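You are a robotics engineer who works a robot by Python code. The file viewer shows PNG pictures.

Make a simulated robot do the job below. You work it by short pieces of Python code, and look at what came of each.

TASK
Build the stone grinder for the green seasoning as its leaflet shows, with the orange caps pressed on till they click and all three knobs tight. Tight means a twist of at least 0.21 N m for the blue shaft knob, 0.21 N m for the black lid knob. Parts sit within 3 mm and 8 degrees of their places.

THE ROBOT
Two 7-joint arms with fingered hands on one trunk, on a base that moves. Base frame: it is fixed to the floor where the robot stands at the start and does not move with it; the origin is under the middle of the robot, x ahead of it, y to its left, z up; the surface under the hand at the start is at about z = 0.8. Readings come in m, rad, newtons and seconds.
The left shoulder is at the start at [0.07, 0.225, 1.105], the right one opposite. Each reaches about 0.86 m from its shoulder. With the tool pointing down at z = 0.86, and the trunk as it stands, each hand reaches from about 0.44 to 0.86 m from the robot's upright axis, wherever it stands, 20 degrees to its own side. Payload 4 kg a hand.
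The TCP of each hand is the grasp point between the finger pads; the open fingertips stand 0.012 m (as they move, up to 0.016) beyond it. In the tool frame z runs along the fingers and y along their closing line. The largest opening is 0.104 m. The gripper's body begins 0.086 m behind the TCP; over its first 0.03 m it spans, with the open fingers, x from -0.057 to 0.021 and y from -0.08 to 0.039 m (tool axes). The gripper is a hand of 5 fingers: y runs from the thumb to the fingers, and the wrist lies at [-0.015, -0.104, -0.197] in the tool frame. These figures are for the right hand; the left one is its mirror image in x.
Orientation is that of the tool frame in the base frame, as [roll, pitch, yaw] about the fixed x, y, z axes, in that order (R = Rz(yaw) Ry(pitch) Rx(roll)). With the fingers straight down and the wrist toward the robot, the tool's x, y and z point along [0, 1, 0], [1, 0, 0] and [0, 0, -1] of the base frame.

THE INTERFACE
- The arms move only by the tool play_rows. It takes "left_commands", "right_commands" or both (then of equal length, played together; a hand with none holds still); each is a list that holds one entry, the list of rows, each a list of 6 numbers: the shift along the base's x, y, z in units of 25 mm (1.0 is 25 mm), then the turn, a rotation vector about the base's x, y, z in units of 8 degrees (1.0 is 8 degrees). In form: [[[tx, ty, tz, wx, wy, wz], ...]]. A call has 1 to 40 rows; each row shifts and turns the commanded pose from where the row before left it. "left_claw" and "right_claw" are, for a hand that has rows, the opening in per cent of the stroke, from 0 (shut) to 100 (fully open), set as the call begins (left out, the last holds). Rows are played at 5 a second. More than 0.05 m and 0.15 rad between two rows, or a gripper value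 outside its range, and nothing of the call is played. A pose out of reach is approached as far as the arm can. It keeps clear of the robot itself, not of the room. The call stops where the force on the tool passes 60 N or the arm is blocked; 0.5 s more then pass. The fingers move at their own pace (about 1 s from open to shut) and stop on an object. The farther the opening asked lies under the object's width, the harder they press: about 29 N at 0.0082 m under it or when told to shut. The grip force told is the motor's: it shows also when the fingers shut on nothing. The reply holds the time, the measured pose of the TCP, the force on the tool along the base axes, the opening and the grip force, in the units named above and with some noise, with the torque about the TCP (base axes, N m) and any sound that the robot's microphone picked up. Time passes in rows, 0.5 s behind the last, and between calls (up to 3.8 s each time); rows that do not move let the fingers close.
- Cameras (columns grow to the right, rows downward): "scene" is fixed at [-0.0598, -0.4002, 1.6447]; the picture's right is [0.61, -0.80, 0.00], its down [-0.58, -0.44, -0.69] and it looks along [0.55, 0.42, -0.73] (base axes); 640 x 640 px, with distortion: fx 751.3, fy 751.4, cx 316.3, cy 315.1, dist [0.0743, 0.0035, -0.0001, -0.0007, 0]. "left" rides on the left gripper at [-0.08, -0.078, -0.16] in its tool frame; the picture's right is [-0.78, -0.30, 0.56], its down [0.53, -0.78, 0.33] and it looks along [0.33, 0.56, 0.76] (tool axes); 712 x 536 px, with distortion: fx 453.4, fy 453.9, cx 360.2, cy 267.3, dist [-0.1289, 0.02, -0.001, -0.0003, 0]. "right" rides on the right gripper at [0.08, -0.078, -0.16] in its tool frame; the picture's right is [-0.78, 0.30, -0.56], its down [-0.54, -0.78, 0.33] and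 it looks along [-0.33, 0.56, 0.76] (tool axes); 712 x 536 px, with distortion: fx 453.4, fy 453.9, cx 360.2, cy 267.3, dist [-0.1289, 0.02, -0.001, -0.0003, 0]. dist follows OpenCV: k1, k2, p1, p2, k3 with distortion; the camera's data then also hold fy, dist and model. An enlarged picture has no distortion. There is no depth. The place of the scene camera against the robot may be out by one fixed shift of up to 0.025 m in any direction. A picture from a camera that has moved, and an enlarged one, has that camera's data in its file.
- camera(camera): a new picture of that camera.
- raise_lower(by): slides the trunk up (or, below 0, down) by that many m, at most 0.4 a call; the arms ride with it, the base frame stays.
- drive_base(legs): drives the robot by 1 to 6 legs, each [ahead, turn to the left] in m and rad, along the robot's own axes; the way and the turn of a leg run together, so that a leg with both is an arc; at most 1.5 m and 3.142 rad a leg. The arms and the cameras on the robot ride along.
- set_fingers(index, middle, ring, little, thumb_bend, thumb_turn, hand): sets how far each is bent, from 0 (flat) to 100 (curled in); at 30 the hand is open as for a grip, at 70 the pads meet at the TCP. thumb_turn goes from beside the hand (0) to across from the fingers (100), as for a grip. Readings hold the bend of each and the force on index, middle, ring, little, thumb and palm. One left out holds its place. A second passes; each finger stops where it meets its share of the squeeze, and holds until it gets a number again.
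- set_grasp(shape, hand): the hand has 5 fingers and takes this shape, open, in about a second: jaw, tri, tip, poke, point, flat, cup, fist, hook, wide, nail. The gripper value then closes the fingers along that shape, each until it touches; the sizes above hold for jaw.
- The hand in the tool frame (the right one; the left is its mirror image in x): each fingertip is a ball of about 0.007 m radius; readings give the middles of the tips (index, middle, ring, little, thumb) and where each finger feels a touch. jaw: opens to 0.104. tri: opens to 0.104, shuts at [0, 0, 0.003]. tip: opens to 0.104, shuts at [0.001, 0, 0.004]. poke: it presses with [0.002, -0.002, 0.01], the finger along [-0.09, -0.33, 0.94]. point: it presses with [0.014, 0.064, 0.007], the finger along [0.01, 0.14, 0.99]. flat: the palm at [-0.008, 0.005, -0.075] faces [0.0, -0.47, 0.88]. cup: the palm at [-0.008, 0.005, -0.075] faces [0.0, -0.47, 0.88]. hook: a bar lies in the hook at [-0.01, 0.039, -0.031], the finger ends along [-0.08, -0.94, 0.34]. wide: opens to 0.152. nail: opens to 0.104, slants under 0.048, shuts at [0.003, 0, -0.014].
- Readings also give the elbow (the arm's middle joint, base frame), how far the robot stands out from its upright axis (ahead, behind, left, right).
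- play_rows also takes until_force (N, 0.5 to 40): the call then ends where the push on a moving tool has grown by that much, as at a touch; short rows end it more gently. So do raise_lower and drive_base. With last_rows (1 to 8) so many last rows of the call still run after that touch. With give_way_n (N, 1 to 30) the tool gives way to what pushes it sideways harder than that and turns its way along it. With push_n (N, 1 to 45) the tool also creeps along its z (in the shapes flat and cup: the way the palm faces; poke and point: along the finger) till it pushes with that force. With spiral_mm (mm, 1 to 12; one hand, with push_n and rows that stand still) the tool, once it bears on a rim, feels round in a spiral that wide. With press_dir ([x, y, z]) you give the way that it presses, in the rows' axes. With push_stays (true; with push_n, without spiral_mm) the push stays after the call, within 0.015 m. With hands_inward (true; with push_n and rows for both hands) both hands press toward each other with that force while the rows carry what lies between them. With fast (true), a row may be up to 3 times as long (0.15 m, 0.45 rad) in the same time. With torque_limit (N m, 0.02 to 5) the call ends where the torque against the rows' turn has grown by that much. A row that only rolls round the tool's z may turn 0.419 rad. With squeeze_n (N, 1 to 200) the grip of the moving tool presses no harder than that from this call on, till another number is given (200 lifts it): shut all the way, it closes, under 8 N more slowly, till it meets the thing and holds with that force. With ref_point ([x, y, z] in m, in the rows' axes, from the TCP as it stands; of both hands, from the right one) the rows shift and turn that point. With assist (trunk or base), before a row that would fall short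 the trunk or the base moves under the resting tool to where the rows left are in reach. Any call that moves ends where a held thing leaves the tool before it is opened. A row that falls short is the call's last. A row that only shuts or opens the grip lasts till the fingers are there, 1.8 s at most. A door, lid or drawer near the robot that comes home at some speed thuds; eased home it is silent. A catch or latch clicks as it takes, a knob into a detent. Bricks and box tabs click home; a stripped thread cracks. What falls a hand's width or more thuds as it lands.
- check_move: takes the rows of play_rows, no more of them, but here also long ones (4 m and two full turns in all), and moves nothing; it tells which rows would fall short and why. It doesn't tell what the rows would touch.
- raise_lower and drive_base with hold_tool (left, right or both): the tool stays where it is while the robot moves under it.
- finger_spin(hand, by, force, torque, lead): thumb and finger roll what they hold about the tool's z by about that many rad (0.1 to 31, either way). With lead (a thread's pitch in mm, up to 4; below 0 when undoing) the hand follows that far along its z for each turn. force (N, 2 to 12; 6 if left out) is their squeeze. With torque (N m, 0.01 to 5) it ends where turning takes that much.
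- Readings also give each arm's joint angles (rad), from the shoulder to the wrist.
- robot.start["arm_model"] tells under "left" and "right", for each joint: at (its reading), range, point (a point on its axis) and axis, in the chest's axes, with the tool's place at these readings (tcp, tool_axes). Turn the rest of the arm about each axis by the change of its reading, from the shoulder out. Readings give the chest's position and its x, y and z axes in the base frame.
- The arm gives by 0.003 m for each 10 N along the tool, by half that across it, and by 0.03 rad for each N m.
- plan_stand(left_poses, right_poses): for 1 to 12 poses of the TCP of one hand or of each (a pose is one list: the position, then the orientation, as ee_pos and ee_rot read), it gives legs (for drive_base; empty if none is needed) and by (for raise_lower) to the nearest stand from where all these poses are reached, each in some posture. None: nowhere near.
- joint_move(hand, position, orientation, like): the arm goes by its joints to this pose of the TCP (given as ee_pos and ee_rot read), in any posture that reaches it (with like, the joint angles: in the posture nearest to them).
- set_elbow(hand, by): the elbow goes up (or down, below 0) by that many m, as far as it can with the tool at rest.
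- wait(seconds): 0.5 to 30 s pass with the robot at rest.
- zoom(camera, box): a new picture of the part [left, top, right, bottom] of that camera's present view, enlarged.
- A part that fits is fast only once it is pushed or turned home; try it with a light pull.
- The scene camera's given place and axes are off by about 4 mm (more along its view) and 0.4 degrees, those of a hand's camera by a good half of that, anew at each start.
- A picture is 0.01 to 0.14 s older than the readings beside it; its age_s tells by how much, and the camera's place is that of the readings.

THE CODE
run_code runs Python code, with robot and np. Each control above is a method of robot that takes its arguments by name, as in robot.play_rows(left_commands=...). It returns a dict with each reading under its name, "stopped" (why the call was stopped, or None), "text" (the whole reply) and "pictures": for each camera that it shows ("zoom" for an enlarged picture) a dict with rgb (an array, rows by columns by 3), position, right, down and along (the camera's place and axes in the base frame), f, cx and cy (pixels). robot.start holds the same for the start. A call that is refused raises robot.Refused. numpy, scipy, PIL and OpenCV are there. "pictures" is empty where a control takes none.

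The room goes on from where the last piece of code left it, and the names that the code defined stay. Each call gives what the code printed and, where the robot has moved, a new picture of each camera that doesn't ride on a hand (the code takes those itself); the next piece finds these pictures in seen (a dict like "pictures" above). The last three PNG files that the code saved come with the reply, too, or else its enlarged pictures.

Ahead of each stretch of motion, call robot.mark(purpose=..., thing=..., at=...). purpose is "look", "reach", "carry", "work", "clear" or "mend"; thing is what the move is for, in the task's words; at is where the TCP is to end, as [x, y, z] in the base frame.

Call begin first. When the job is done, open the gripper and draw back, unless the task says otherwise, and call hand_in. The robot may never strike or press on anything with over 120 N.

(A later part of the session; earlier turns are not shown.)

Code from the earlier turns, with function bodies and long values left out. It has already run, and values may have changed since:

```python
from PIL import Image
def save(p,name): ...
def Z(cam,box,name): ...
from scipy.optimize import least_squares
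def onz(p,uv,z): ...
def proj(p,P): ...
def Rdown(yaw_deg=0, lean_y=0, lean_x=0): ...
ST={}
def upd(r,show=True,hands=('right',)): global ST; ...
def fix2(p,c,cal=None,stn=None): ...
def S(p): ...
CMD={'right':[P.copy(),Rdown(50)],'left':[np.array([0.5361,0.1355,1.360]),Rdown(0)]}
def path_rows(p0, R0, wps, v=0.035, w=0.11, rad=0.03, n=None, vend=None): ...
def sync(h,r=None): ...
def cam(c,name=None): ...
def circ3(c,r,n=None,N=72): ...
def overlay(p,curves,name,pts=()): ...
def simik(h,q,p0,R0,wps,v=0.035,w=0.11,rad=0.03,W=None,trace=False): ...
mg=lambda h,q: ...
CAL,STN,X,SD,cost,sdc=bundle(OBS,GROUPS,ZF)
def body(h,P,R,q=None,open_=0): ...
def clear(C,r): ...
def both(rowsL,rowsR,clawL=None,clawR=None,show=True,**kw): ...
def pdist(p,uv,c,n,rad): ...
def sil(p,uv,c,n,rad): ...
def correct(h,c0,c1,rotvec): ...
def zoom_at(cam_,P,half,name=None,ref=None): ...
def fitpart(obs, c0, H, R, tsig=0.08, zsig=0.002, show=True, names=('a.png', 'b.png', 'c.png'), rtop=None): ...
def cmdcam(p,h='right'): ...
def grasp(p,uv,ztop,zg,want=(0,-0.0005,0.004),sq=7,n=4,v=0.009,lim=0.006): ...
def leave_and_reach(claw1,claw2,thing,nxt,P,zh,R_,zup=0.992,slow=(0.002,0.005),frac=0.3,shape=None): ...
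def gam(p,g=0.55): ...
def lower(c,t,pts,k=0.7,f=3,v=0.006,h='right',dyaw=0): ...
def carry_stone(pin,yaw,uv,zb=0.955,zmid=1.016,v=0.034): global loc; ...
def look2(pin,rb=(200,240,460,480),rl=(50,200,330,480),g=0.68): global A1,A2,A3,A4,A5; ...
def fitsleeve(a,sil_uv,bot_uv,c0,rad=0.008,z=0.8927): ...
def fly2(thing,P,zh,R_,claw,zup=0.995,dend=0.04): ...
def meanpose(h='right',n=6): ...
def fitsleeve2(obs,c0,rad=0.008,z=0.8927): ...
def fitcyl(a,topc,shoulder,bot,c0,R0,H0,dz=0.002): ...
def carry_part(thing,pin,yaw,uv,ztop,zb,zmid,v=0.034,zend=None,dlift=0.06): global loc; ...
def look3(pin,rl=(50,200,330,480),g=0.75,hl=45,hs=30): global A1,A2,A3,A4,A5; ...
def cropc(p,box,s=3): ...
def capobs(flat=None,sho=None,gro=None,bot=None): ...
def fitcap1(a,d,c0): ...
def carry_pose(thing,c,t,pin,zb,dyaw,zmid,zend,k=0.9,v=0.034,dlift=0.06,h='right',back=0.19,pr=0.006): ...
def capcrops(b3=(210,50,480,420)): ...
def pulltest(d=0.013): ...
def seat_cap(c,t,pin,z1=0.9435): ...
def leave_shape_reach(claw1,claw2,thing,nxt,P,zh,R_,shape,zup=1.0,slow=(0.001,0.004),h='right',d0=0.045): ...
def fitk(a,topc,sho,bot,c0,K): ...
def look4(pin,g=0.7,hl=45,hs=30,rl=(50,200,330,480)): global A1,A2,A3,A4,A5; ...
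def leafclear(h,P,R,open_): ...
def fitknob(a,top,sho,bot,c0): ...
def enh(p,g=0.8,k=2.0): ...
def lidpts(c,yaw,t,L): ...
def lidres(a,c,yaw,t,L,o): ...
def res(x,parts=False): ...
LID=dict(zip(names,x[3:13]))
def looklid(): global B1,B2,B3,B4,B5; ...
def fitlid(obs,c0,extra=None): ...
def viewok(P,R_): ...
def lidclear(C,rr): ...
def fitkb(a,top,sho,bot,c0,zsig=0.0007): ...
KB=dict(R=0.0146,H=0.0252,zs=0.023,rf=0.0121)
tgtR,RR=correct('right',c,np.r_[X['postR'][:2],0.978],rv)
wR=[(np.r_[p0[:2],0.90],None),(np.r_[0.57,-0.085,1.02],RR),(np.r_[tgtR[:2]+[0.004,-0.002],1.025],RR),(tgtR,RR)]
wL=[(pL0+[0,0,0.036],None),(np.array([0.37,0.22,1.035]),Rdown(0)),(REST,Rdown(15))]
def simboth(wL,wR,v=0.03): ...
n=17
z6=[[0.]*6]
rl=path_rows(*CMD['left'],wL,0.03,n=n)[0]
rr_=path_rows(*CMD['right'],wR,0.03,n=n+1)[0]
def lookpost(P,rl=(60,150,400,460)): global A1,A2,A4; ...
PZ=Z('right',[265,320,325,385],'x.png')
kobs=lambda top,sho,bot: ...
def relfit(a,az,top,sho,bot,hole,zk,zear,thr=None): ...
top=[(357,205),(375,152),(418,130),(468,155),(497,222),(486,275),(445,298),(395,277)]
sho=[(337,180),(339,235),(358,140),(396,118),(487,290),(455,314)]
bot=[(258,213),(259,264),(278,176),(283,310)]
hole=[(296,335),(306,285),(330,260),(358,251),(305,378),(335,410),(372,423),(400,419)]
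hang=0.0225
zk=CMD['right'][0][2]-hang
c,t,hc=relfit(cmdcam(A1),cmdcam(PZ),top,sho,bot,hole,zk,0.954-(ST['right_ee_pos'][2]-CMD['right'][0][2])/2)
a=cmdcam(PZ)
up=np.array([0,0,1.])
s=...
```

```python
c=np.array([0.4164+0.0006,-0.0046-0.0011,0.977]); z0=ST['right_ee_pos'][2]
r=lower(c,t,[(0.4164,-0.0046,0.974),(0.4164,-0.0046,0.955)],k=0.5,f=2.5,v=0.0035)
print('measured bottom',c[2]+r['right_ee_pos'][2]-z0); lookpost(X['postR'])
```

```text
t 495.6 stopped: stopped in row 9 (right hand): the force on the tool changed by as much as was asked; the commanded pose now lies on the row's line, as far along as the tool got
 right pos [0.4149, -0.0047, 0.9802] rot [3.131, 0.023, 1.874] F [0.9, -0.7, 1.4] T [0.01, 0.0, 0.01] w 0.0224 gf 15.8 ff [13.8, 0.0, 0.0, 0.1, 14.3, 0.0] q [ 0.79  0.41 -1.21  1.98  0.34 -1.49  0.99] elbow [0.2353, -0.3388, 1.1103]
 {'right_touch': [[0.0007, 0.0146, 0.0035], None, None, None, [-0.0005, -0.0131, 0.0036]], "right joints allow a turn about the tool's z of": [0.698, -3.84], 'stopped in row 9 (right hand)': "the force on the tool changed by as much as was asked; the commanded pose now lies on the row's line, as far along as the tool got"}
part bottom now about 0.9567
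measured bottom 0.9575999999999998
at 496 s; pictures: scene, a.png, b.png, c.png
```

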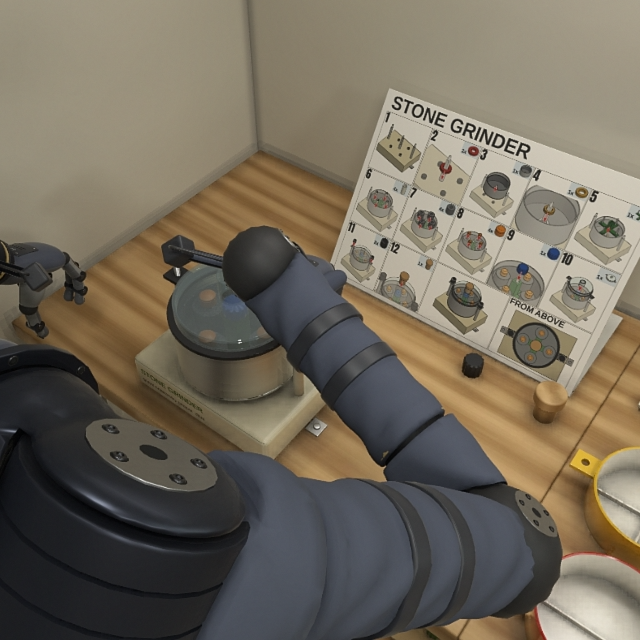

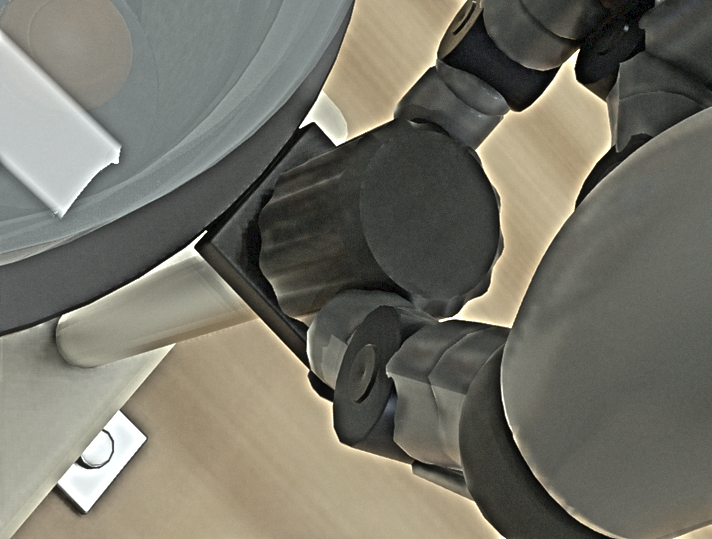

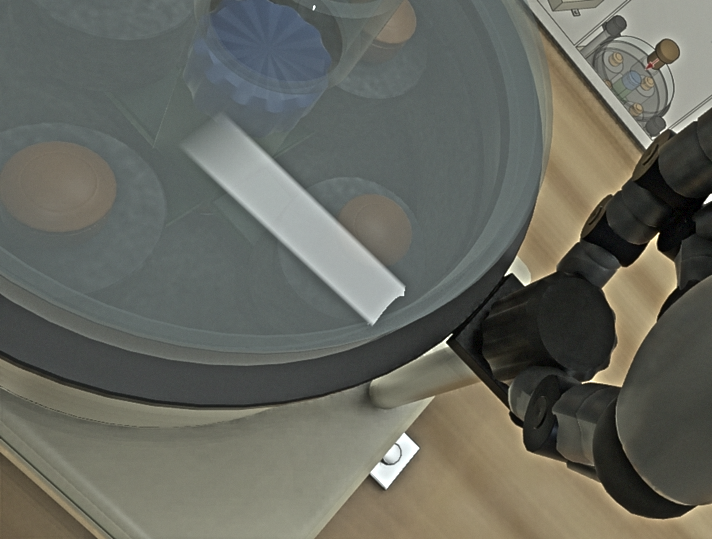

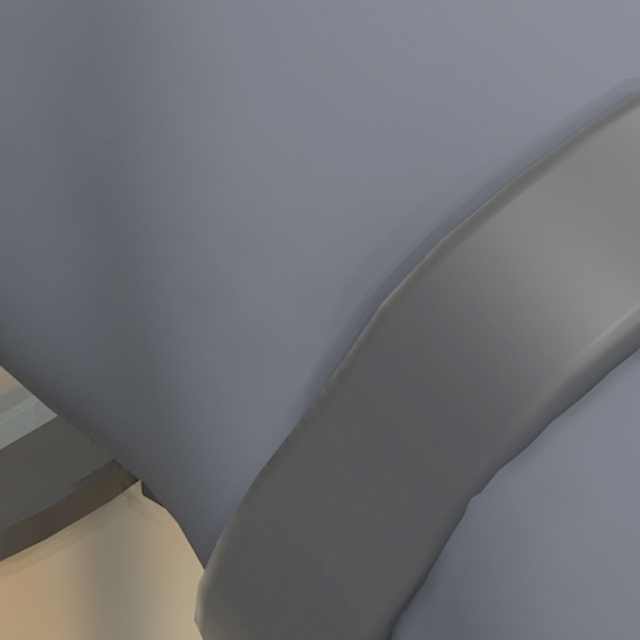

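```python
robot.mark(purpose='work',thing='black knob',at=[0.415,-0.005,0.977])
EF0=zoom_at('scene',X['postL']-[0,0,0.01],18)
r=robot.finger_spin(hand='right',by=13,force=8,torque=0.09,lead=1.6); upd(r,True,('right',)); print(r['text'][-300:],r['right_fingertips'])
lookpost(X['postR'])
```

```text
t 531.6 stopped: None
 right pos [0.4152, -0.0048, 0.9765] rot [3.131, 0.023, 1.874] F [-0.7, 0.2, 0.1] T [0.0, -0.01, -0.02] w 0.0309 gf 0.0 ff [0.0, 0.0, 0.1, 0.1, 0.1, 0.0] q [ 0.79  0.41 -1.21  1.98  0.34 -1.48  0.99] elbow [0.2332, -0.3374, 1.1075]
 {'fingers rolled': 12.985, 'strokes': 18}
 1.1075]
trunk travel left (down, up): [-0.818, 0.122]
robot x, y, heading: [-0.0588, 0.0013, -0.0]
stands out: [0.52, 0.27, 0.429, 0.408]
chest position: [-0.0613, 0.0011, 1.3231]
chest axes: [[1.0, 0.0001, -0.0001], [-0.0001, 1.0, -0.0001], [0.0001, 0.0001, 1.0]]
fingers rolled: 12.985
strokes: 18 [[0.0073, 0.0206, 0.0046], [-0.0085, -0.0024, -0.0522], [-0.0244, -0.0058, -0.0605], [-0.0367, -0.0078, -0.065], [-0.0066, -0.0207, 0.0029]]
at 532 s; pictures: scene, a.png, b.png, c.png
```

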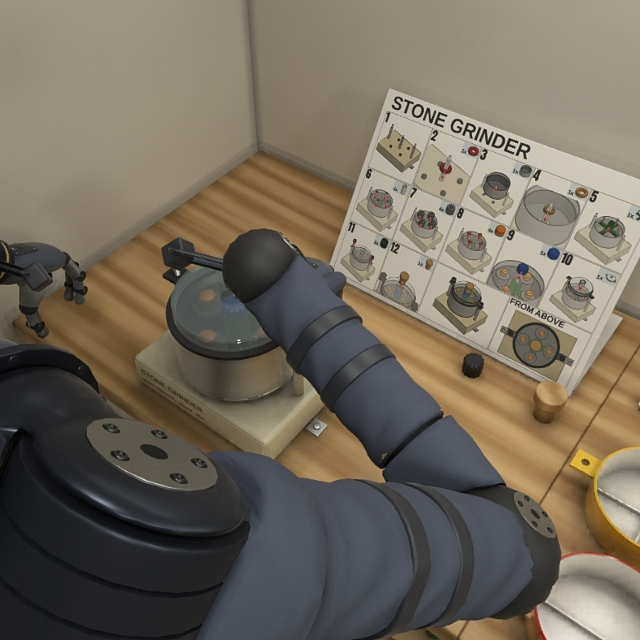

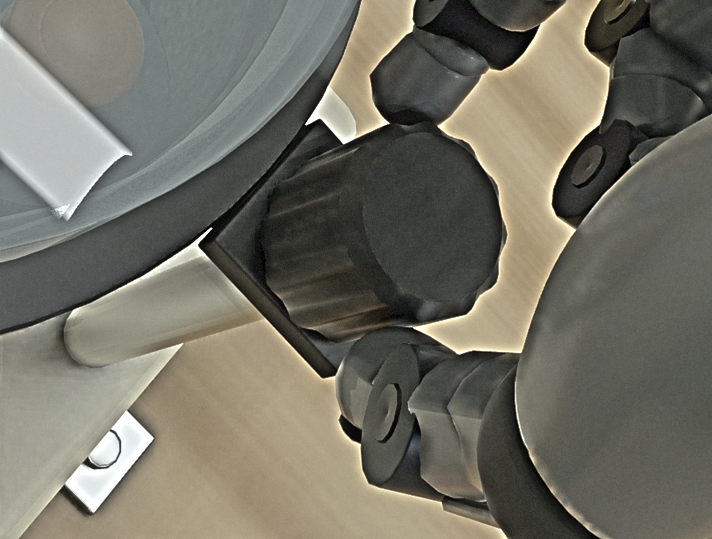

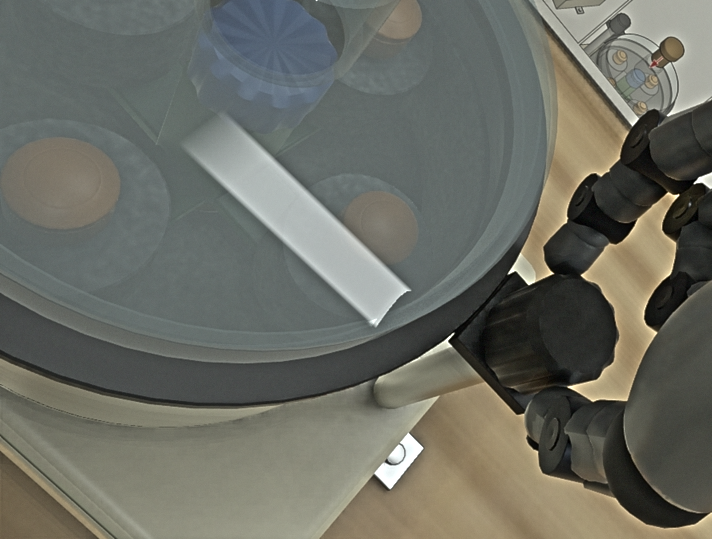

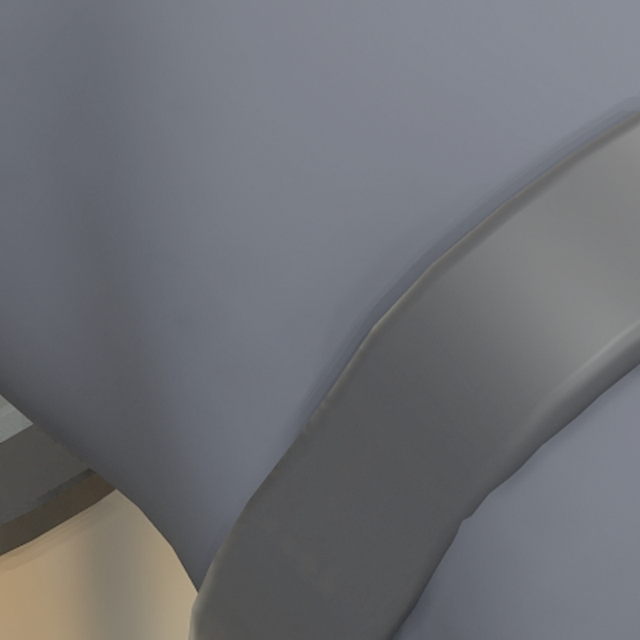

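```python
r=robot.finger_spin(hand='right',by=9,force=8,torque=0.09,lead=1.0); upd(r,True,('right',)); print(r['text'][-300:],r['right_fingertips'])
lookpost(X['postR'])
```

```text
t 544.7 stopped: the twist at the wrist rose to the torque asked for
 right pos [0.4153, -0.005, 0.9761] rot [3.131, 0.023, 1.874] F [0.2, 0.1, 0.1] T [0.01, -0.02, 0.01] w 0.0338 gf 0.0 ff [0.1, 0.1, 0.0, 0.0, 0.0, 0.0] q [ 0.79  0.41 -1.21  1.98  0.34 -1.48  0.99] elbow [0.2332, -0.3374, 1.1075]
 {'right_mean force': [-0.29, -0.13, 0.23], 'fingers rolled': 3.054, 'strokes': 5}
 x, y, heading: [-0.0588, 0.0013, -0.0]
stands out: [0.522, 0.27, 0.429, 0.408]
chest position: [-0.0614, 0.0012, 1.3231]
chest axes: [[1.0, 0.0001, -0.0001], [-0.0001, 1.0, -0.0001], [0.0001, 0.0001, 1.0]]
fingers rolled: 3.054
strokes: 5
stopped: the twist at the wrist rose to the torque asked for [[-0.0003, 0.0235, 0.0041], [-0.0085, -0.0026, -0.0506], [-0.025, -0.0061, -0.059], [-0.0355, -0.0084, -0.0655], [-0.0012, -0.0233, 0.003]]
at 545 s; pictures: scene, a.png, b.png, c.png
```

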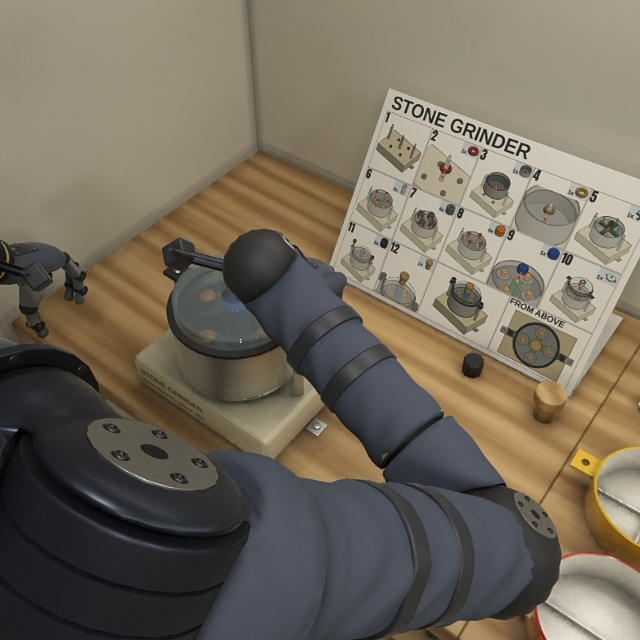

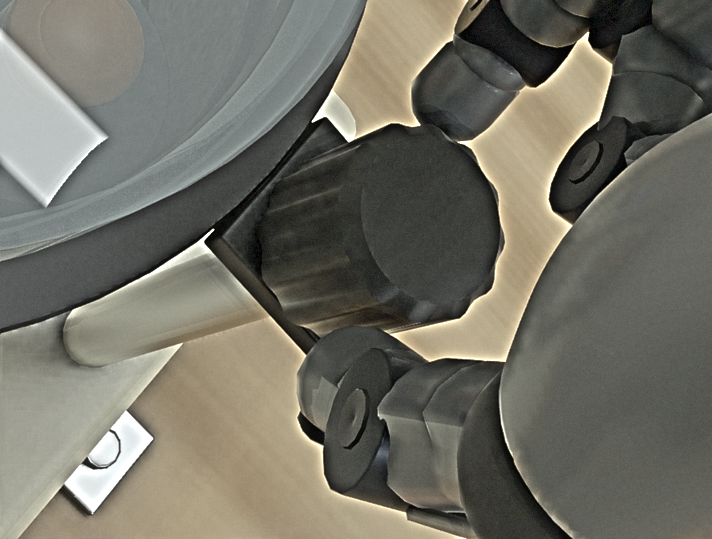

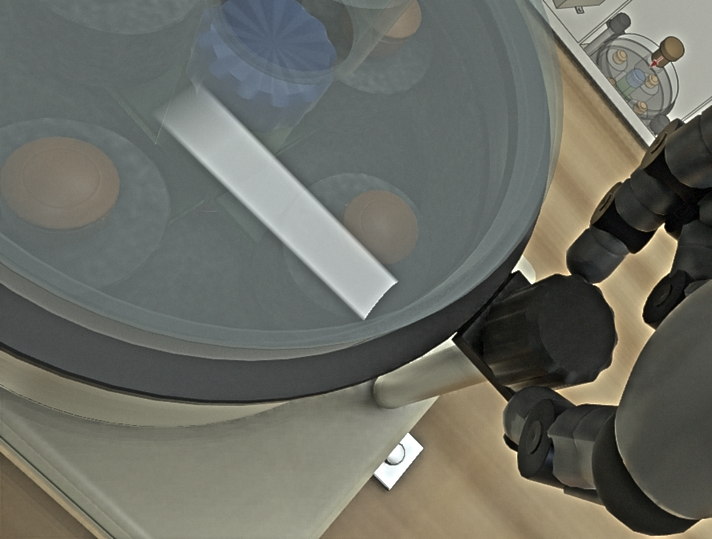

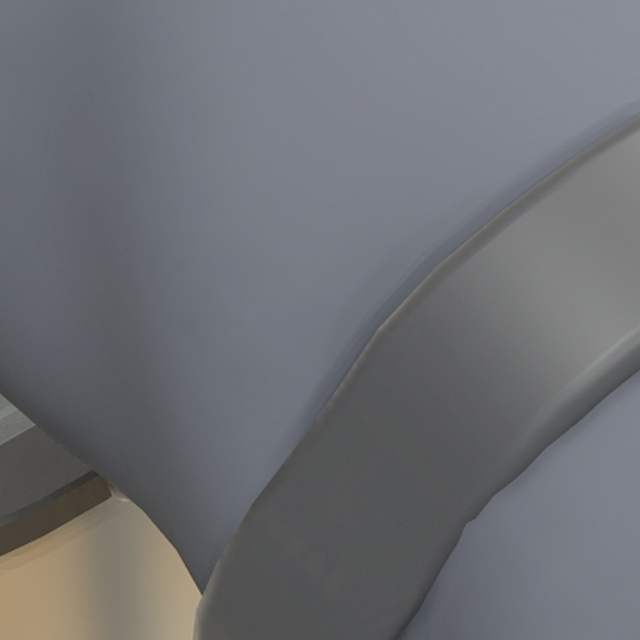

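```python
EF1=zoom_at('scene',X['postL']-[0,0,0.01],18); Image.fromarray(np.hstack([gam(EF0,0.55),gam(EF1,0.55)])).save('a.png')
Image.fromarray(gam(Z('scene',[155,250,305,400],'x.png'),0.6)).save('b.png'); RW=cam('right','c.png')
```

```text
at 545 s; pictures: x.png, b.png, c.png
```

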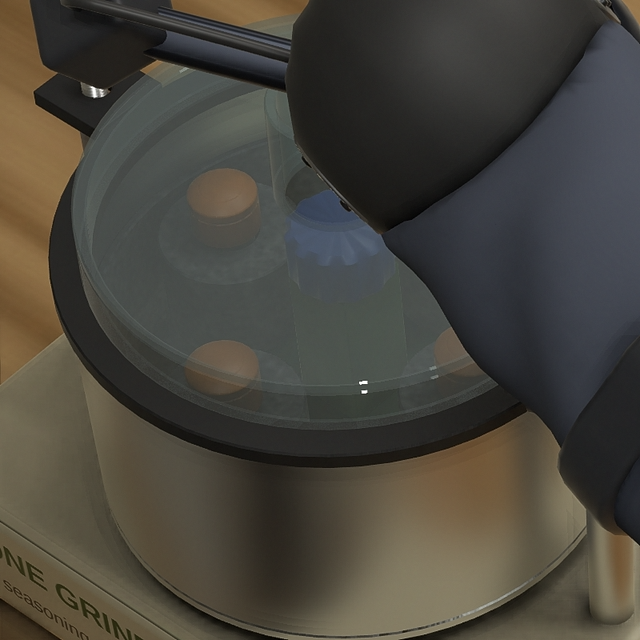

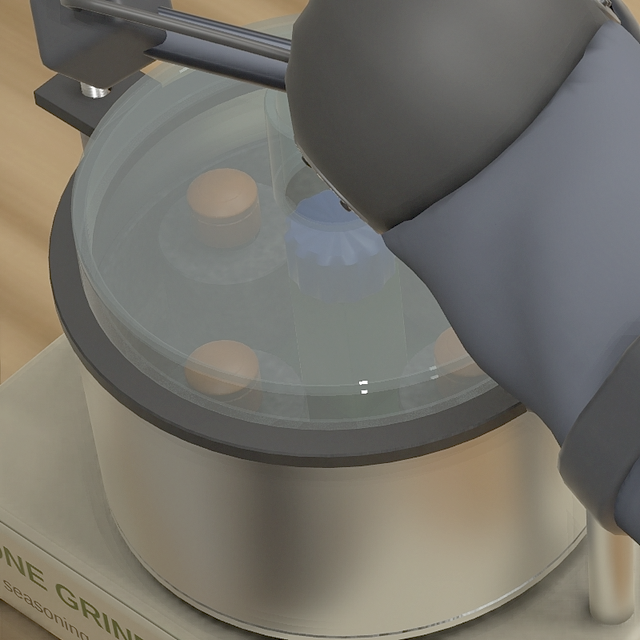

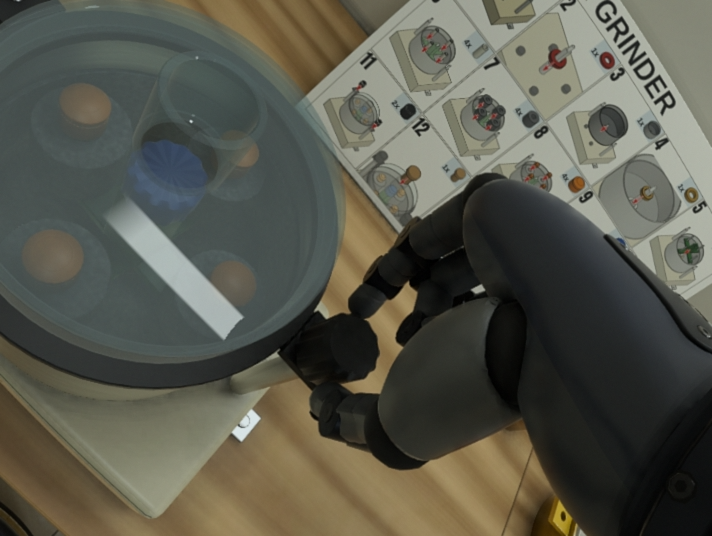

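```python
import inspect
from PIL import Image
def show(p,name):
    Image.fromarray(np.asarray(p['rgb']).astype(np.uint8)).save(name)
a=np.hstack([np.asarray(EF0['rgb']),np.asarray(EF1['rgb'])]).astype(np.uint8)
Image.fromarray(a).save('a.png')
```

```text
at 545 s; pictures: a.png
```

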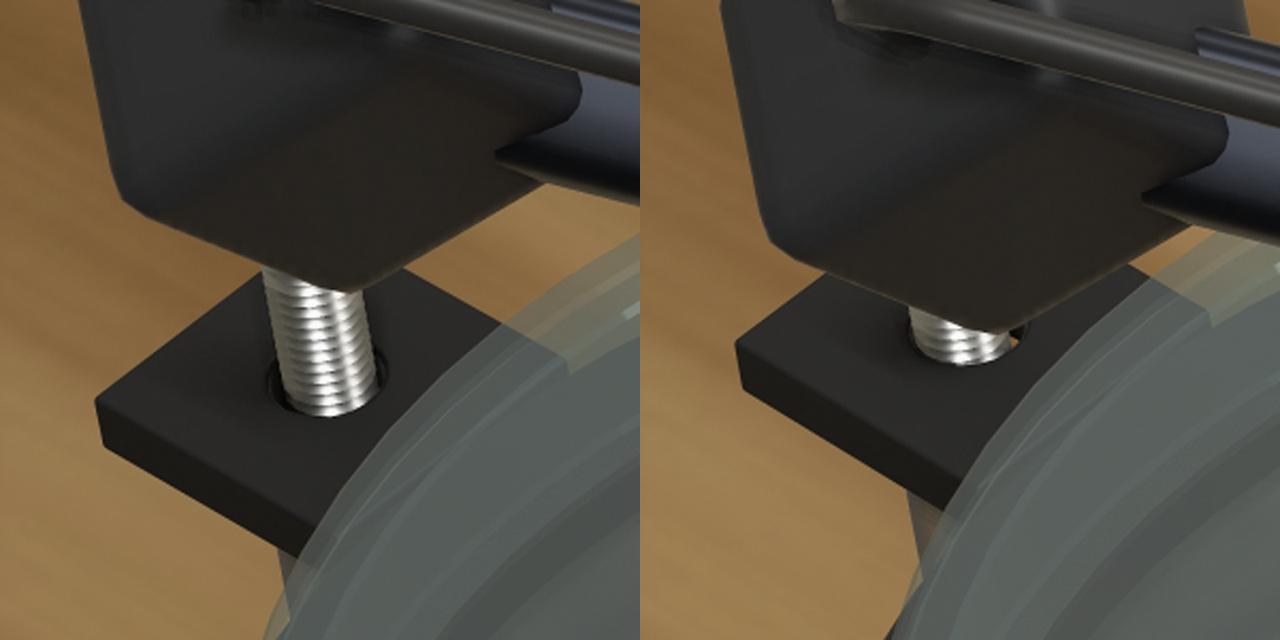

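```python
sync('right')
pl=cam('left'); save(pl,'a.png')
ps=zoom_at('scene',np.array([0.4163,0.0972,0.95]),110); Image.fromarray(gam(ps,0.7)).save('b.png')
pn=zoom_at('scene',np.array([0.4164,-0.0046,0.955]),28); Image.fromarray(gam(pn,0.55)).save('c.png')
for p,uv in ((EF0,(96,402)),(EF1,(737-640,342))):
    print(onz(S(p),uv,0.954))
B0=onz(S(EF0),(96,402),0.954)
for z in (0.954,0.958,0.960,0.962,0.964): print(z, proj(S(EF1),np.r_[B0[:2],z]))
```

```text
[0.403  0.2138 0.954 ]
[0.4083 0.2191 0.954 ]
0.954 [[ 96. 402.]]
0.958 [[ 88.9031 367.4242]]
0.96 [[ 85.3393 350.0618]]
0.962 [[ 81.7652 332.6493]]
0.964 [[ 78.1808 315.1865]]
at 545 s; pictures: a.png, b.png, c.png
```

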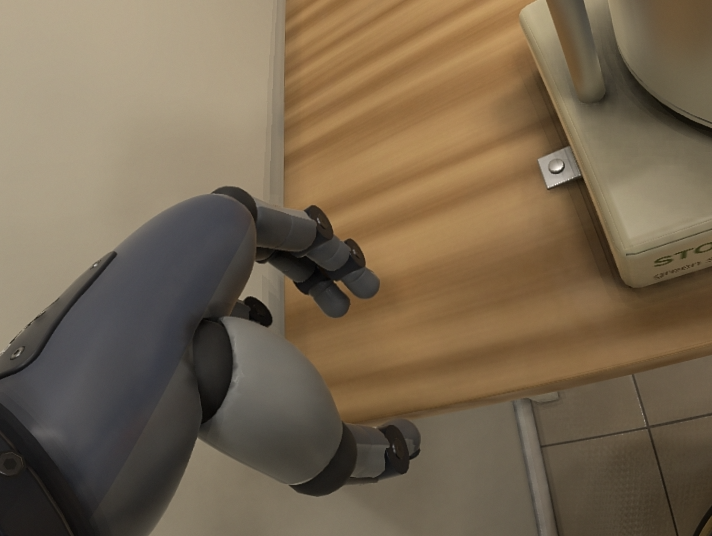

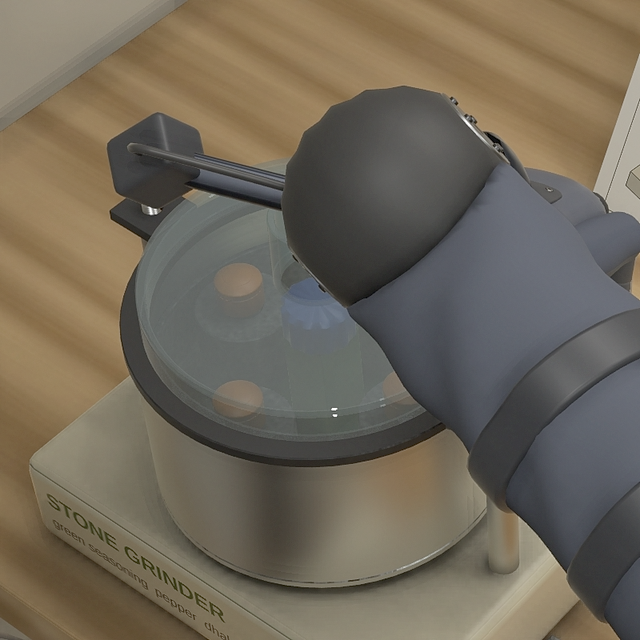

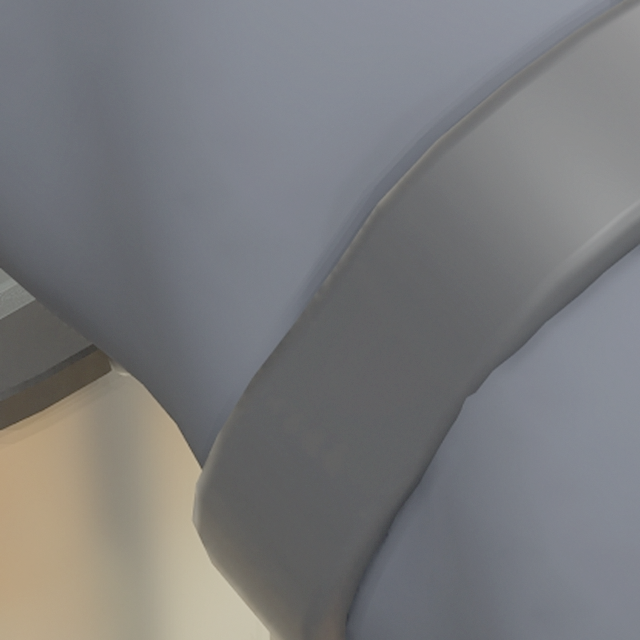

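```python
pr=cam('right'); enh(pr,0.6,1.0).save('a.png')
B1=Z('right',[230,270,430,450],'x.png'); enh(B1,0.4,1.3).save('b.png')
B2=Z('right',[60,150,400,460],'x.png'); enh(B2,0.55,0.9).save('c.png')
enh(pr,0.6,1.0).save('a.png');enh(B1,0.4,1.3).save('b.png');enh(B2,0.55,0.9).save('c.png')
print(ST['text'])
print(X, LID)
```

```text
t: 544.7
left_ee_pos: [0.3001, 0.321, 0.8989]
left_ee_rot: [3.139, 0.004, 1.829]
left_force: [0.2, 0.1, -0.4]
left_mean force: [-0.01, -0.17, 0.04]
left_ft_torque: [0.02, -0.02, 0.0]
left_grip_width: 0.0542
left_gripper_force: 0.1
left_shape: tri
left_bend: [49.0, 49.0, 95.0, 96.0, 49.0, 100.0]
left_finger forces: [0.1, 0.0, 0.0, 0.0, 0.0, 0.0]
left_fingertips: [[-0.0092, 0.0334, 0.0037], [0.0089, 0.0338, 0.0035], [0.0252, -0.0074, -0.0557], [0.0369, -0.0084, -0.0621], [0.0009, -0.0352, 0.0032]]
left_joint angles: [-0.469, 0.419, 0.106, 2.283, 0.147, -1.21, 0.478]
left_elbow: [-0.1074, 0.3604, 1.0464]
right_ee_pos: [0.4153, -0.005, 0.9761]
right_ee_rot: [3.131, 0.023, 1.874]
right_force: [0.2, 0.1, 0.1]
right_mean force: [-0.29, -0.13, 0.23]
right_ft_torque: [0.01, -0.02, 0.01]
right_grip_width: 0.0338
right_gripper_force: 0.0
right_shape: tip
right_bend: [57.0, 95.0, 97.0, 98.0, 57.0, 100.0]
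right_finger forces: [0.1, 0.1, 0.0, 0.0, 0.0, 0.0]
right_fingertips: [[-0.0003, 0.0235, 0.0041], [-0.0085, -0.0026, -0.0506], [-0.025, -0.0061, -0.059], [-0.0355, -0.0084, -0.0655], [-0.0012, -0.0233, 0.003]]
right_joint angles: [0.787, 0.41, -1.211, 1.979, 0.335, -1.484, 0.991]
right_elbow: [0.2332, -0.3374, 1.1075]
trunk travel left (down, up): [-0.818, 0.122]
robot x, y, heading: [-0.0588, 0.0013, -0.0]
stands out: [0.522, 0.27, 0.429, 0.408]
chest position: [-0.0614, 0.0012, 1.3231]
chest axes: [[1.0, 0.0001, -0.0001], [-0.0001, 1.0, -0.0001], [0.0001, 0.0001, 1.0]]
fingers rolled: 3.054
strokes: 5
stopped: the twist at the wrist rose to the torque asked for
{'pin+x': array([0.648 , 0.1371, 0.8542]), 'pin-y': array([0.5962, 0.0851, 0.8542]), 'pin+y': array([0.5961, 0.1892, 0.8541]), 'pin-x': array([0.5443, 0.1371, 0.8541]), 'lidear': array([0.606 , 0.2251, 0.8078]), 'h++': array([0.6076, 0.1491, 0.8593]), 'h+-': array([0.6072, 0.1253, 0.8595]), 'h--': array([0.5843, 0.1256, 0.8593]), 'h-+': array([0.5843, 0.1486, 0.8593]), 'k1': array([ 0.619 , -0.1025,  0.8255]), 'k2': array([ 0.6313, -0.1513,  0.8255]), 'st2': array([ 0.5324, -0.1476,  0.8349]), 'st3': array([ 0.5317, -0.2173,  0.8349]), 'st4': array([ 0.5316, -0.2821,  0.835 ]), 'year': array([ 0.5501, -0.3455,  0.8482]), 'sl3': array([ 0.4543, -0.2194,  0.8368]), 'sl4': array([ 0.457 , -0.2661,  0.8368]), 'rear': array([ 0.3804, -0.3507,  0.8481]), 'g1': array([ 0.7569, -0.1121,  0.965 ]), 'a4': array([ 0.7736, -0.1534,  0.9839]), 'a9': array([ 0.7296, -0.1529,  0.9079]), 't8': array([ 0.7243, -0.1001,  0.9012]), 't3': array([ 0.7679, -0.0975,  0.9762]), 'g2': array([ 0.761 , -0.0323,  0.9627]), 'g3': array([ 0.7593, -0.1914,  0.9615]), 'g4': array([ 0.7156, -0.0327,  0.8877]), 'shaft': array([0.4163, 0.0972, 0.9586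]), 'postL': array([0.4163, 0.1991, 0.9715]), 'pad+-': array([0.4597, 0.0534, 0.8647]), 'pad--': array([0.3722, 0.0534, 0.8648]), 'sl2': array([ 0.4409, -0.1769,  0.8368]), 'st1': array([ 0.5462, -0.0413,  0.8349]), 'blue': array([ 0.3485, -0.2632,  0.819 ]), 'red': array([ 0.3427, -0.1106,  0.808 ]), 'cap1': array([ 0.3922, -0.0965,  0.8168]), 'postR': array([ 0.4164, -0.0046,  0.9714]), 'tab': array([ 0.4161, -0.0346,  0.807 ]), 'red2': array([ 0.3503, -0.0575,  0.808 ]), 'pad++': array([0.4599, 0.1412, 0.8647]), 'pad-+': array([0.3723, 0.141 , 0.8647]), 'lidear2': array([0.6066, 0.4295, 0.8078]), 'chute': array([0.6055, 0.3267, 0.8631]), 'drumhub': array([0.4005, 0.3407, 0.8183]), 'hubtop': array([0.4162, 0.0973, 0.878 ]), 'sqtop': array([0.4146, 0.0976, 0.9412]), 'brass': array([ 0.3315, -0.1766,  0.8071]), 'cap2': array([ 0.3808, -0.1614,  0.8168]), 'brasstop': array([0.4162, 0.0973, 0.885 ]), 'PY': array([0.4162, 0.1495, 0.9394]), 'PX': array([0.4677, 0.098 , 0.9394]), 'MX': array([0.3647, 0.0971, 0.9394]), 'MY': array([0.4172, 0.0456, 0.9394]), 'sl1': array([ 0.4478, -0.115 ,  0.8369]), 'cap4': array([ 0.4125, -0.3031,  0.8147]), 'cap3': array([ 0.4125, -0.2282,  0.8147]), 'bluetop': array([0.4163, 0.0972, 0.9622])} {'ze': np.float64(0.007504049969797311), 'e': np.float64(0.10248528454355575), 'eo': np.float64(0.11553035528199877), 'w': np.float64(0.013717144906453912), 'zt': np.float64(0.06259248595770443), 'zb': np.float64(0.027493757856335406), 'ro': np.float64(0.01890159190953692), 'ri': np.float64(0.015789111471339802), 'rr': np.float64(0.08684054665159167), 'rh': np.float64(0.005282292006070991)}
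at 545 s; pictures: a.png, b.png, c.png
```

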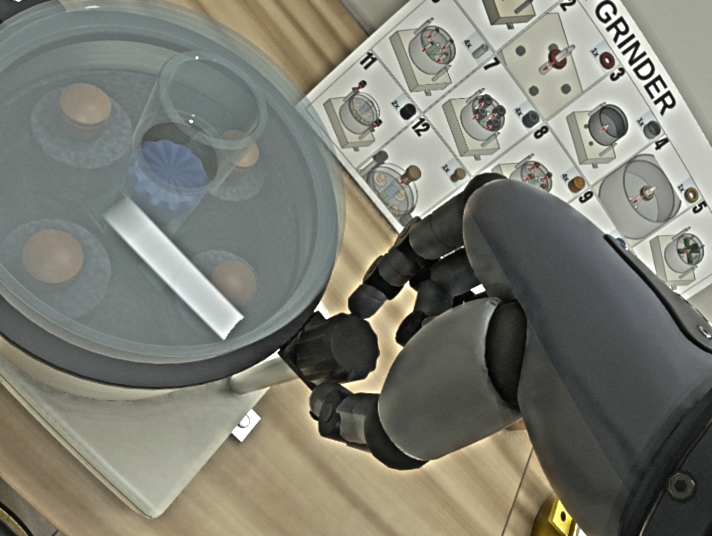

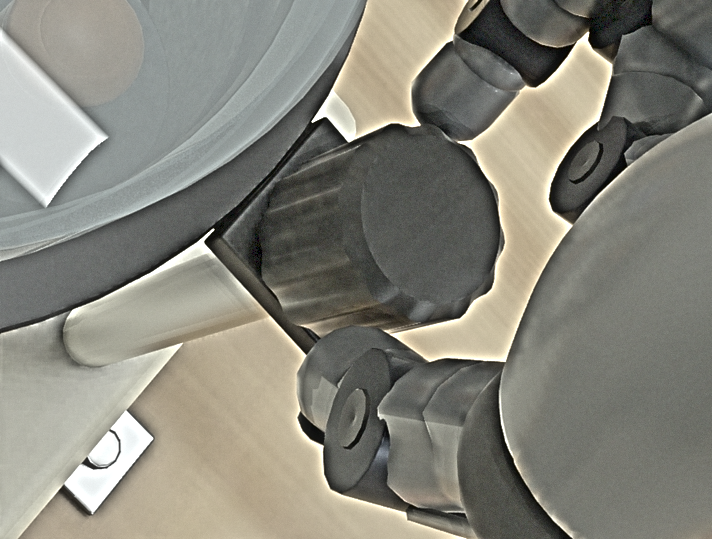

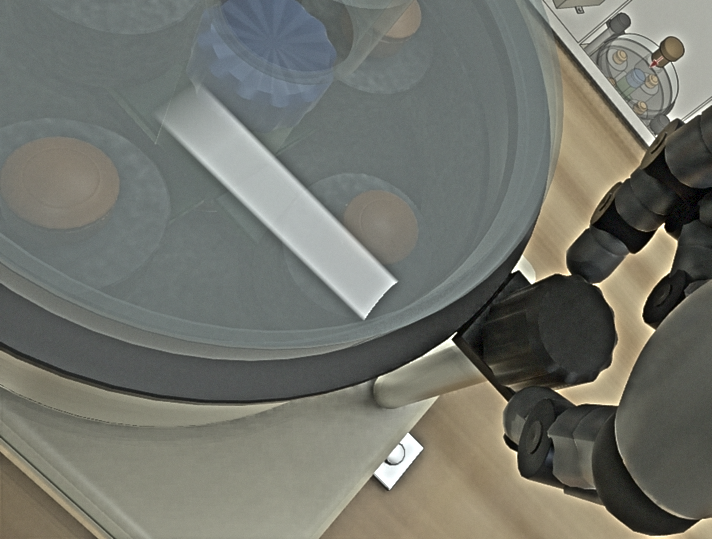

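```python
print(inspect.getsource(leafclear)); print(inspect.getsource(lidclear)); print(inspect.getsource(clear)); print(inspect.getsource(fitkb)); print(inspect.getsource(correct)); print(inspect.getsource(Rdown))
P=X['k2']
for yaw in (0,10,20,30):
    for z in (0.855,0.8225):
        q=simik('right',ST['right_joint angles'],*CMD['right'],[(np.r_[0.45,-0.03,1.0],None),(np.r_[P[:2],0.9],Rdown(yaw)),(np.r_[P[:2],z],Rdown(yaw))],trace=True)[-1][0]
        C,rr=body('right',np.r_[P[:2],z],Rdown(yaw),q,0.041)
        print(yaw,z,leafclear(C,rr),lidclear(C,rr),round(mg('right',q),2))
pk=zoom_at('scene',np.array([0.625,-0.2,0.82]),60); Image.fromarray(gam(pk,0.7)).save('a.png')
```

```text
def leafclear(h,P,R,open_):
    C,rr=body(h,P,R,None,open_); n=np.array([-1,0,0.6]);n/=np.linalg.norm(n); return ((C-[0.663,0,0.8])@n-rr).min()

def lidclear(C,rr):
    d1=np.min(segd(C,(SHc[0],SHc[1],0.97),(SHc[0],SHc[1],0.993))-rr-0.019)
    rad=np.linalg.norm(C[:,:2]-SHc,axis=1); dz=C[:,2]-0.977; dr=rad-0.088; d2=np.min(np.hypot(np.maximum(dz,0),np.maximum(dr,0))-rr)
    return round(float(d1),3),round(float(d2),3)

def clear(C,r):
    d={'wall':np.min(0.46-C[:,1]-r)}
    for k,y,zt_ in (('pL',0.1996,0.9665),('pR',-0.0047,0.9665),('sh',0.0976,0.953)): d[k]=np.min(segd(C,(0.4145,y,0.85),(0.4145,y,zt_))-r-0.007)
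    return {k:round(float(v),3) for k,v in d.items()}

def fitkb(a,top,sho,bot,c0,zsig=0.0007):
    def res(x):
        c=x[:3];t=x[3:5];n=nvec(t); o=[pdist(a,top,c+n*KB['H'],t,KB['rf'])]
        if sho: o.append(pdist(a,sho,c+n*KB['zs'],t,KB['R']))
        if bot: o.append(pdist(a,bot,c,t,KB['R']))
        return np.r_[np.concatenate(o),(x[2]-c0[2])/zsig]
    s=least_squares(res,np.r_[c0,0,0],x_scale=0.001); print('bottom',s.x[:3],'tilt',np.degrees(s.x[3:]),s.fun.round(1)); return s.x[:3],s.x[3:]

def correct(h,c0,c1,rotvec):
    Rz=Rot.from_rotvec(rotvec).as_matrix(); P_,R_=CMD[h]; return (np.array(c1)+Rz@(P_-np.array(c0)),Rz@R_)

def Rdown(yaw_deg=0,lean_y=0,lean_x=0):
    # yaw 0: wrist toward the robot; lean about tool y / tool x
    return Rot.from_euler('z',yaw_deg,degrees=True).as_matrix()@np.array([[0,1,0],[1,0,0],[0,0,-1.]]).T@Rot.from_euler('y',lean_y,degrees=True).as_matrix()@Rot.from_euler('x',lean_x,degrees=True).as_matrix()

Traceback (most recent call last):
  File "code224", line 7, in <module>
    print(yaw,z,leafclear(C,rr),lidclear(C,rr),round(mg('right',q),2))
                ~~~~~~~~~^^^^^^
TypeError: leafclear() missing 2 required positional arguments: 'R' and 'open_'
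at 545 s; pictures: none, as the robot has not moved
```

```python
P=X['k2']
for yaw in (0,10,20,30,-15):
    for z in (0.855,0.8225):
        q=simik('right',ST['right_joint angles'],*CMD['right'],[(np.r_[0.45,-0.03,1.0],None),(np.r_[P[:2],0.9],Rdown(yaw)),(np.r_[P[:2],z],Rdown(yaw))],trace=True)[-1][0]
        print(yaw,z,round(leafclear('right',np.r_[P[:2],z],Rdown(yaw),0.041),4),round(leafclear('right',np.r_[X['k1'][:2],z],Rdown(yaw),0.041),4),round(mg('right',q),2))
pk=zoom_at('scene',np.array([0.625,-0.2,0.82]),60); Image.fromarray(gam(pk,0.7)).save('a.png')
```

```text
0 0.855 0.0559 0.0665 0.71
0 0.8225 0.0392 0.0498 0.66
10 0.855 0.0496 0.0602 0.74
10 0.8225 0.0329 0.0435 0.68
20 0.855 0.0443 0.0548 0.75
20 0.8225 0.0276 0.0381 0.69
30 0.855 0.0401 0.0506 0.74
30 0.8225 0.0234 0.0339 0.62
-15 0.855 0.055 0.0656 0.65
-15 0.8225 0.0383 0.0489 0.6
at 545 s; pictures: a.png
```

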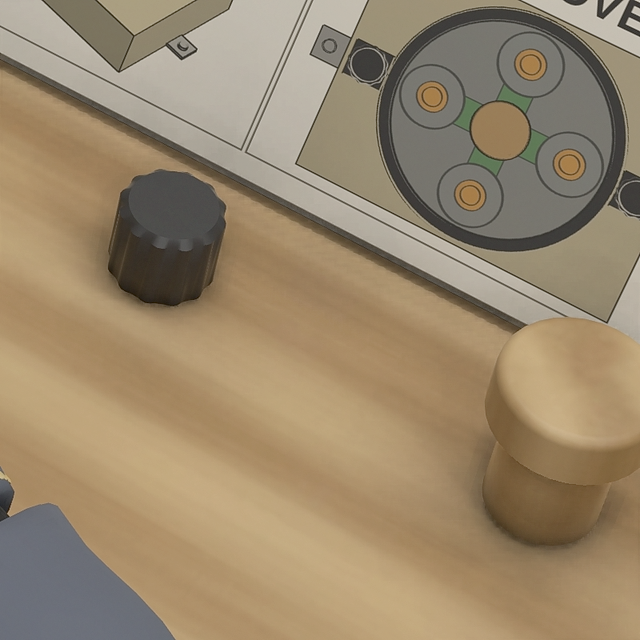

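```python
sync('right'); CMD['right'][0]=np.array([0.4159,-0.0048,0.9761])
r=leave_and_reach(35,40,'black lid knob','second black lid knob',np.r_[X['k2'][:2],0.8225],0.855,Rdown(10),zup=1.0)
K2=Z('right',[230,270,430,450],'x.png'); enh(K2,0.5,1.2).save('a.png')
EF2=zoom_at('scene',np.array([0.4163,0.1991,0.96]),22); Image.fromarray(gam(EF2,0.6)).save('b.png')
EN2=zoom_at('scene',np.array([0.4164,-0.0046,0.955]),28); Image.fromarray(gam(EN2,0.55)).save('c.png')
```

```text
({'wall': 0.38, 'pL': 0.191, 'pR': 0.025, 'sh': 0.108, 'margin': 0.49, 'err': -0.0002}, array([ 0.88,  0.33, -1.07,  0.93,  0.63, -0.76,  0.47]), array([ 0.26 , -0.315,  1.128]), 14)
t 546.5 stopped: None
 right pos [0.4535, -0.0291, 1.0045] rot [3.134, 0.017, 1.848] F [0.2, -0.7, -0.1] T [0.03, 0.01, 0.02] w 0.0383 gf 0.0 ff [0.0, 0.0, 0.0, 0.0, 0.1, 0.0] q [ 0.85  0.44 -1.12  1.94  0.44 -1.48  0.92] elbow [0.2427, -0.3473, 1.127]
 {"right joints allow a turn about the tool's z of": [1.92, -3.665]}
t 549.3 stopped: None
 right pos [0.6302, -0.1498, 0.8547] rot [-3.14, -0.003, 1.746] F [-0.6, 0.2, 0.0] T [0.0, 0.03, -0.04] w 0.0418 gf 0.1 ff [0.0, 0.0, 0.1, 0.1, 0.0, 0.1] q [ 0.87  0.34 -1.06  0.95  0.62 -0.77  0.48] elbow [0.2597, -0.3196, 1.126]
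 {"right joints allow a turn about the tool's z of": [1.222, -0.698]}
at 549 s; pictures: scene, a.png, b.png, c.png
```

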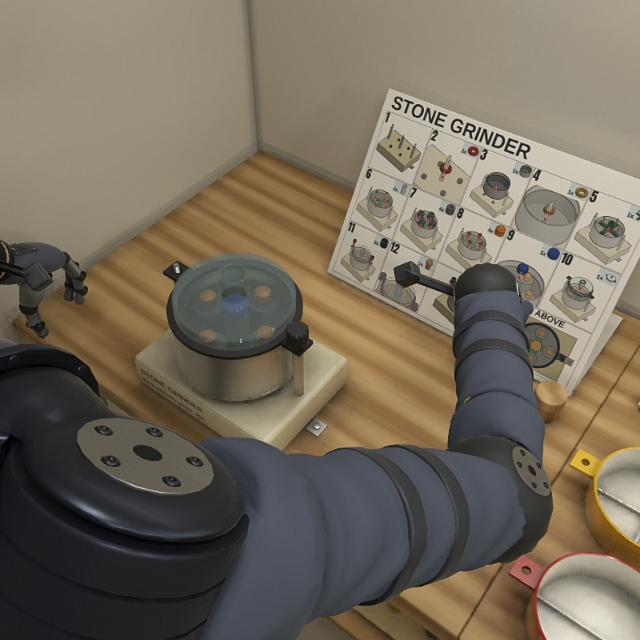

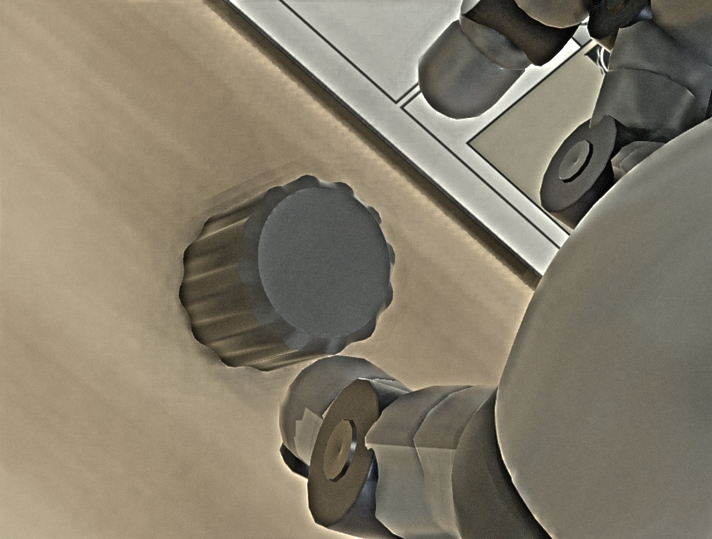

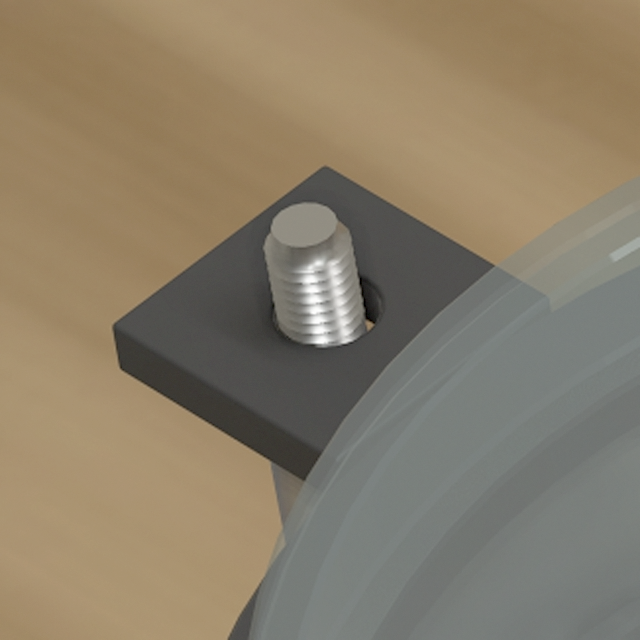

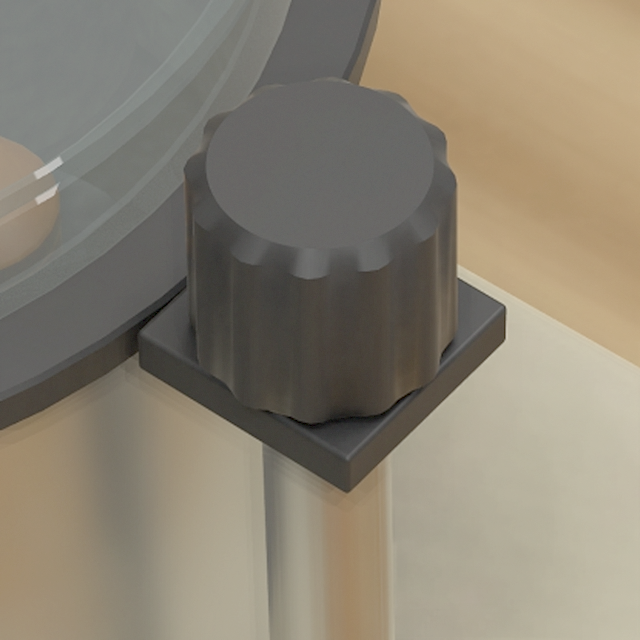

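```python
from scipy.optimize import least_squares
def zat(p,uv,xy):
    s=least_squares(lambda z: proj(p,np.r_[xy,z])[0]-np.array(uv),[0.96],x_scale=0.001); return s.x[0].round(4),s.fun.round(1)
print('k1 top',zat(S(EN2),(320,164),(0.4164,-0.0046)))
print('postL top',zat(S(EF2),(304,225),(0.4163,0.1991)))
for uv in ((350,459),(504,307),(139,333)): print('near ear',onz(S(EN2),uv,0.9535),onz(S(EN2),uv,0.954))
for uv in ((114,326),(325,166)): print('far ear',onz(S(EF2),uv,0.961))
print(onz(cmdcam(K2),(324,262),0.8252), CMD['right'][0])
```

```text
k1 top (np.float64(0.9803), array([-2.8,  0.1]))
postL top (np.float64(0.9718), array([ 0., -0.]))
near ear [ 0.4042 -0.0179  0.9535] [ 0.4039 -0.0182  0.954 ]
near ear [ 0.4312 -0.0178  0.9535] [ 0.4309 -0.0181  0.954 ]
near ear [0.4045 0.0112 0.9535] [0.4042 0.0109 0.954 ]
far ear [0.4035 0.2128 0.961 ]
far ear [0.4309 0.2129 0.961 ]
[ 0.6317 -0.1526  0.8252] [ 0.6313 -0.1513  0.855 ]
at 549 s; pictures: none, as the robot has not moved
```

```python
robot.mark(purpose='reach',thing='second black lid knob',at=[0.632,-0.152,0.8225])
r=grasp(K2,(324,262),0.8252,0.8225,sq=14,n=4)
K2b=Z('right',[230,270,430,450],'x.png'); enh(K2b,0.5,1.2).save('a.png')
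```

```text
thing at [ 0.6317 -0.1526  0.8252] shift [ 0.0009 -0.0012]
t 553.1 stopped: None
 right pos [0.6321, -0.1511, 0.8206] rot [-3.14, -0.002, 1.744] F [-0.4, -0.1, -1.2] T [-0.01, -0.01, -0.01] w 0.0245 gf 13.8 ff [11.6, 0.0, 0.1, 0.1, 11.8, 0.0] q [ 0.86  0.28 -1.06  0.8   0.64 -0.67  0.43] elbow [0.2587, -0.296, 1.1178]
 {'right_mean force': [0.11, 0.15, 0.03], 'right_touch': [[0.0004, 0.0144, 0.0032], None, None, None, [-0.001, -0.0147, 0.0021]], "right joints allow a turn about the tool's z of": [1.047, -0.175]}
[[0.0001, 0.0185, 0.003], [-0.009, -0.0043, -0.0569], [-0.0242, -0.0061, -0.0637], [-0.0357, -0.007, -0.0692], [0.0005, -0.0191, 0.0017]]
at 553 s; pictures: scene, x.png, a.png
```

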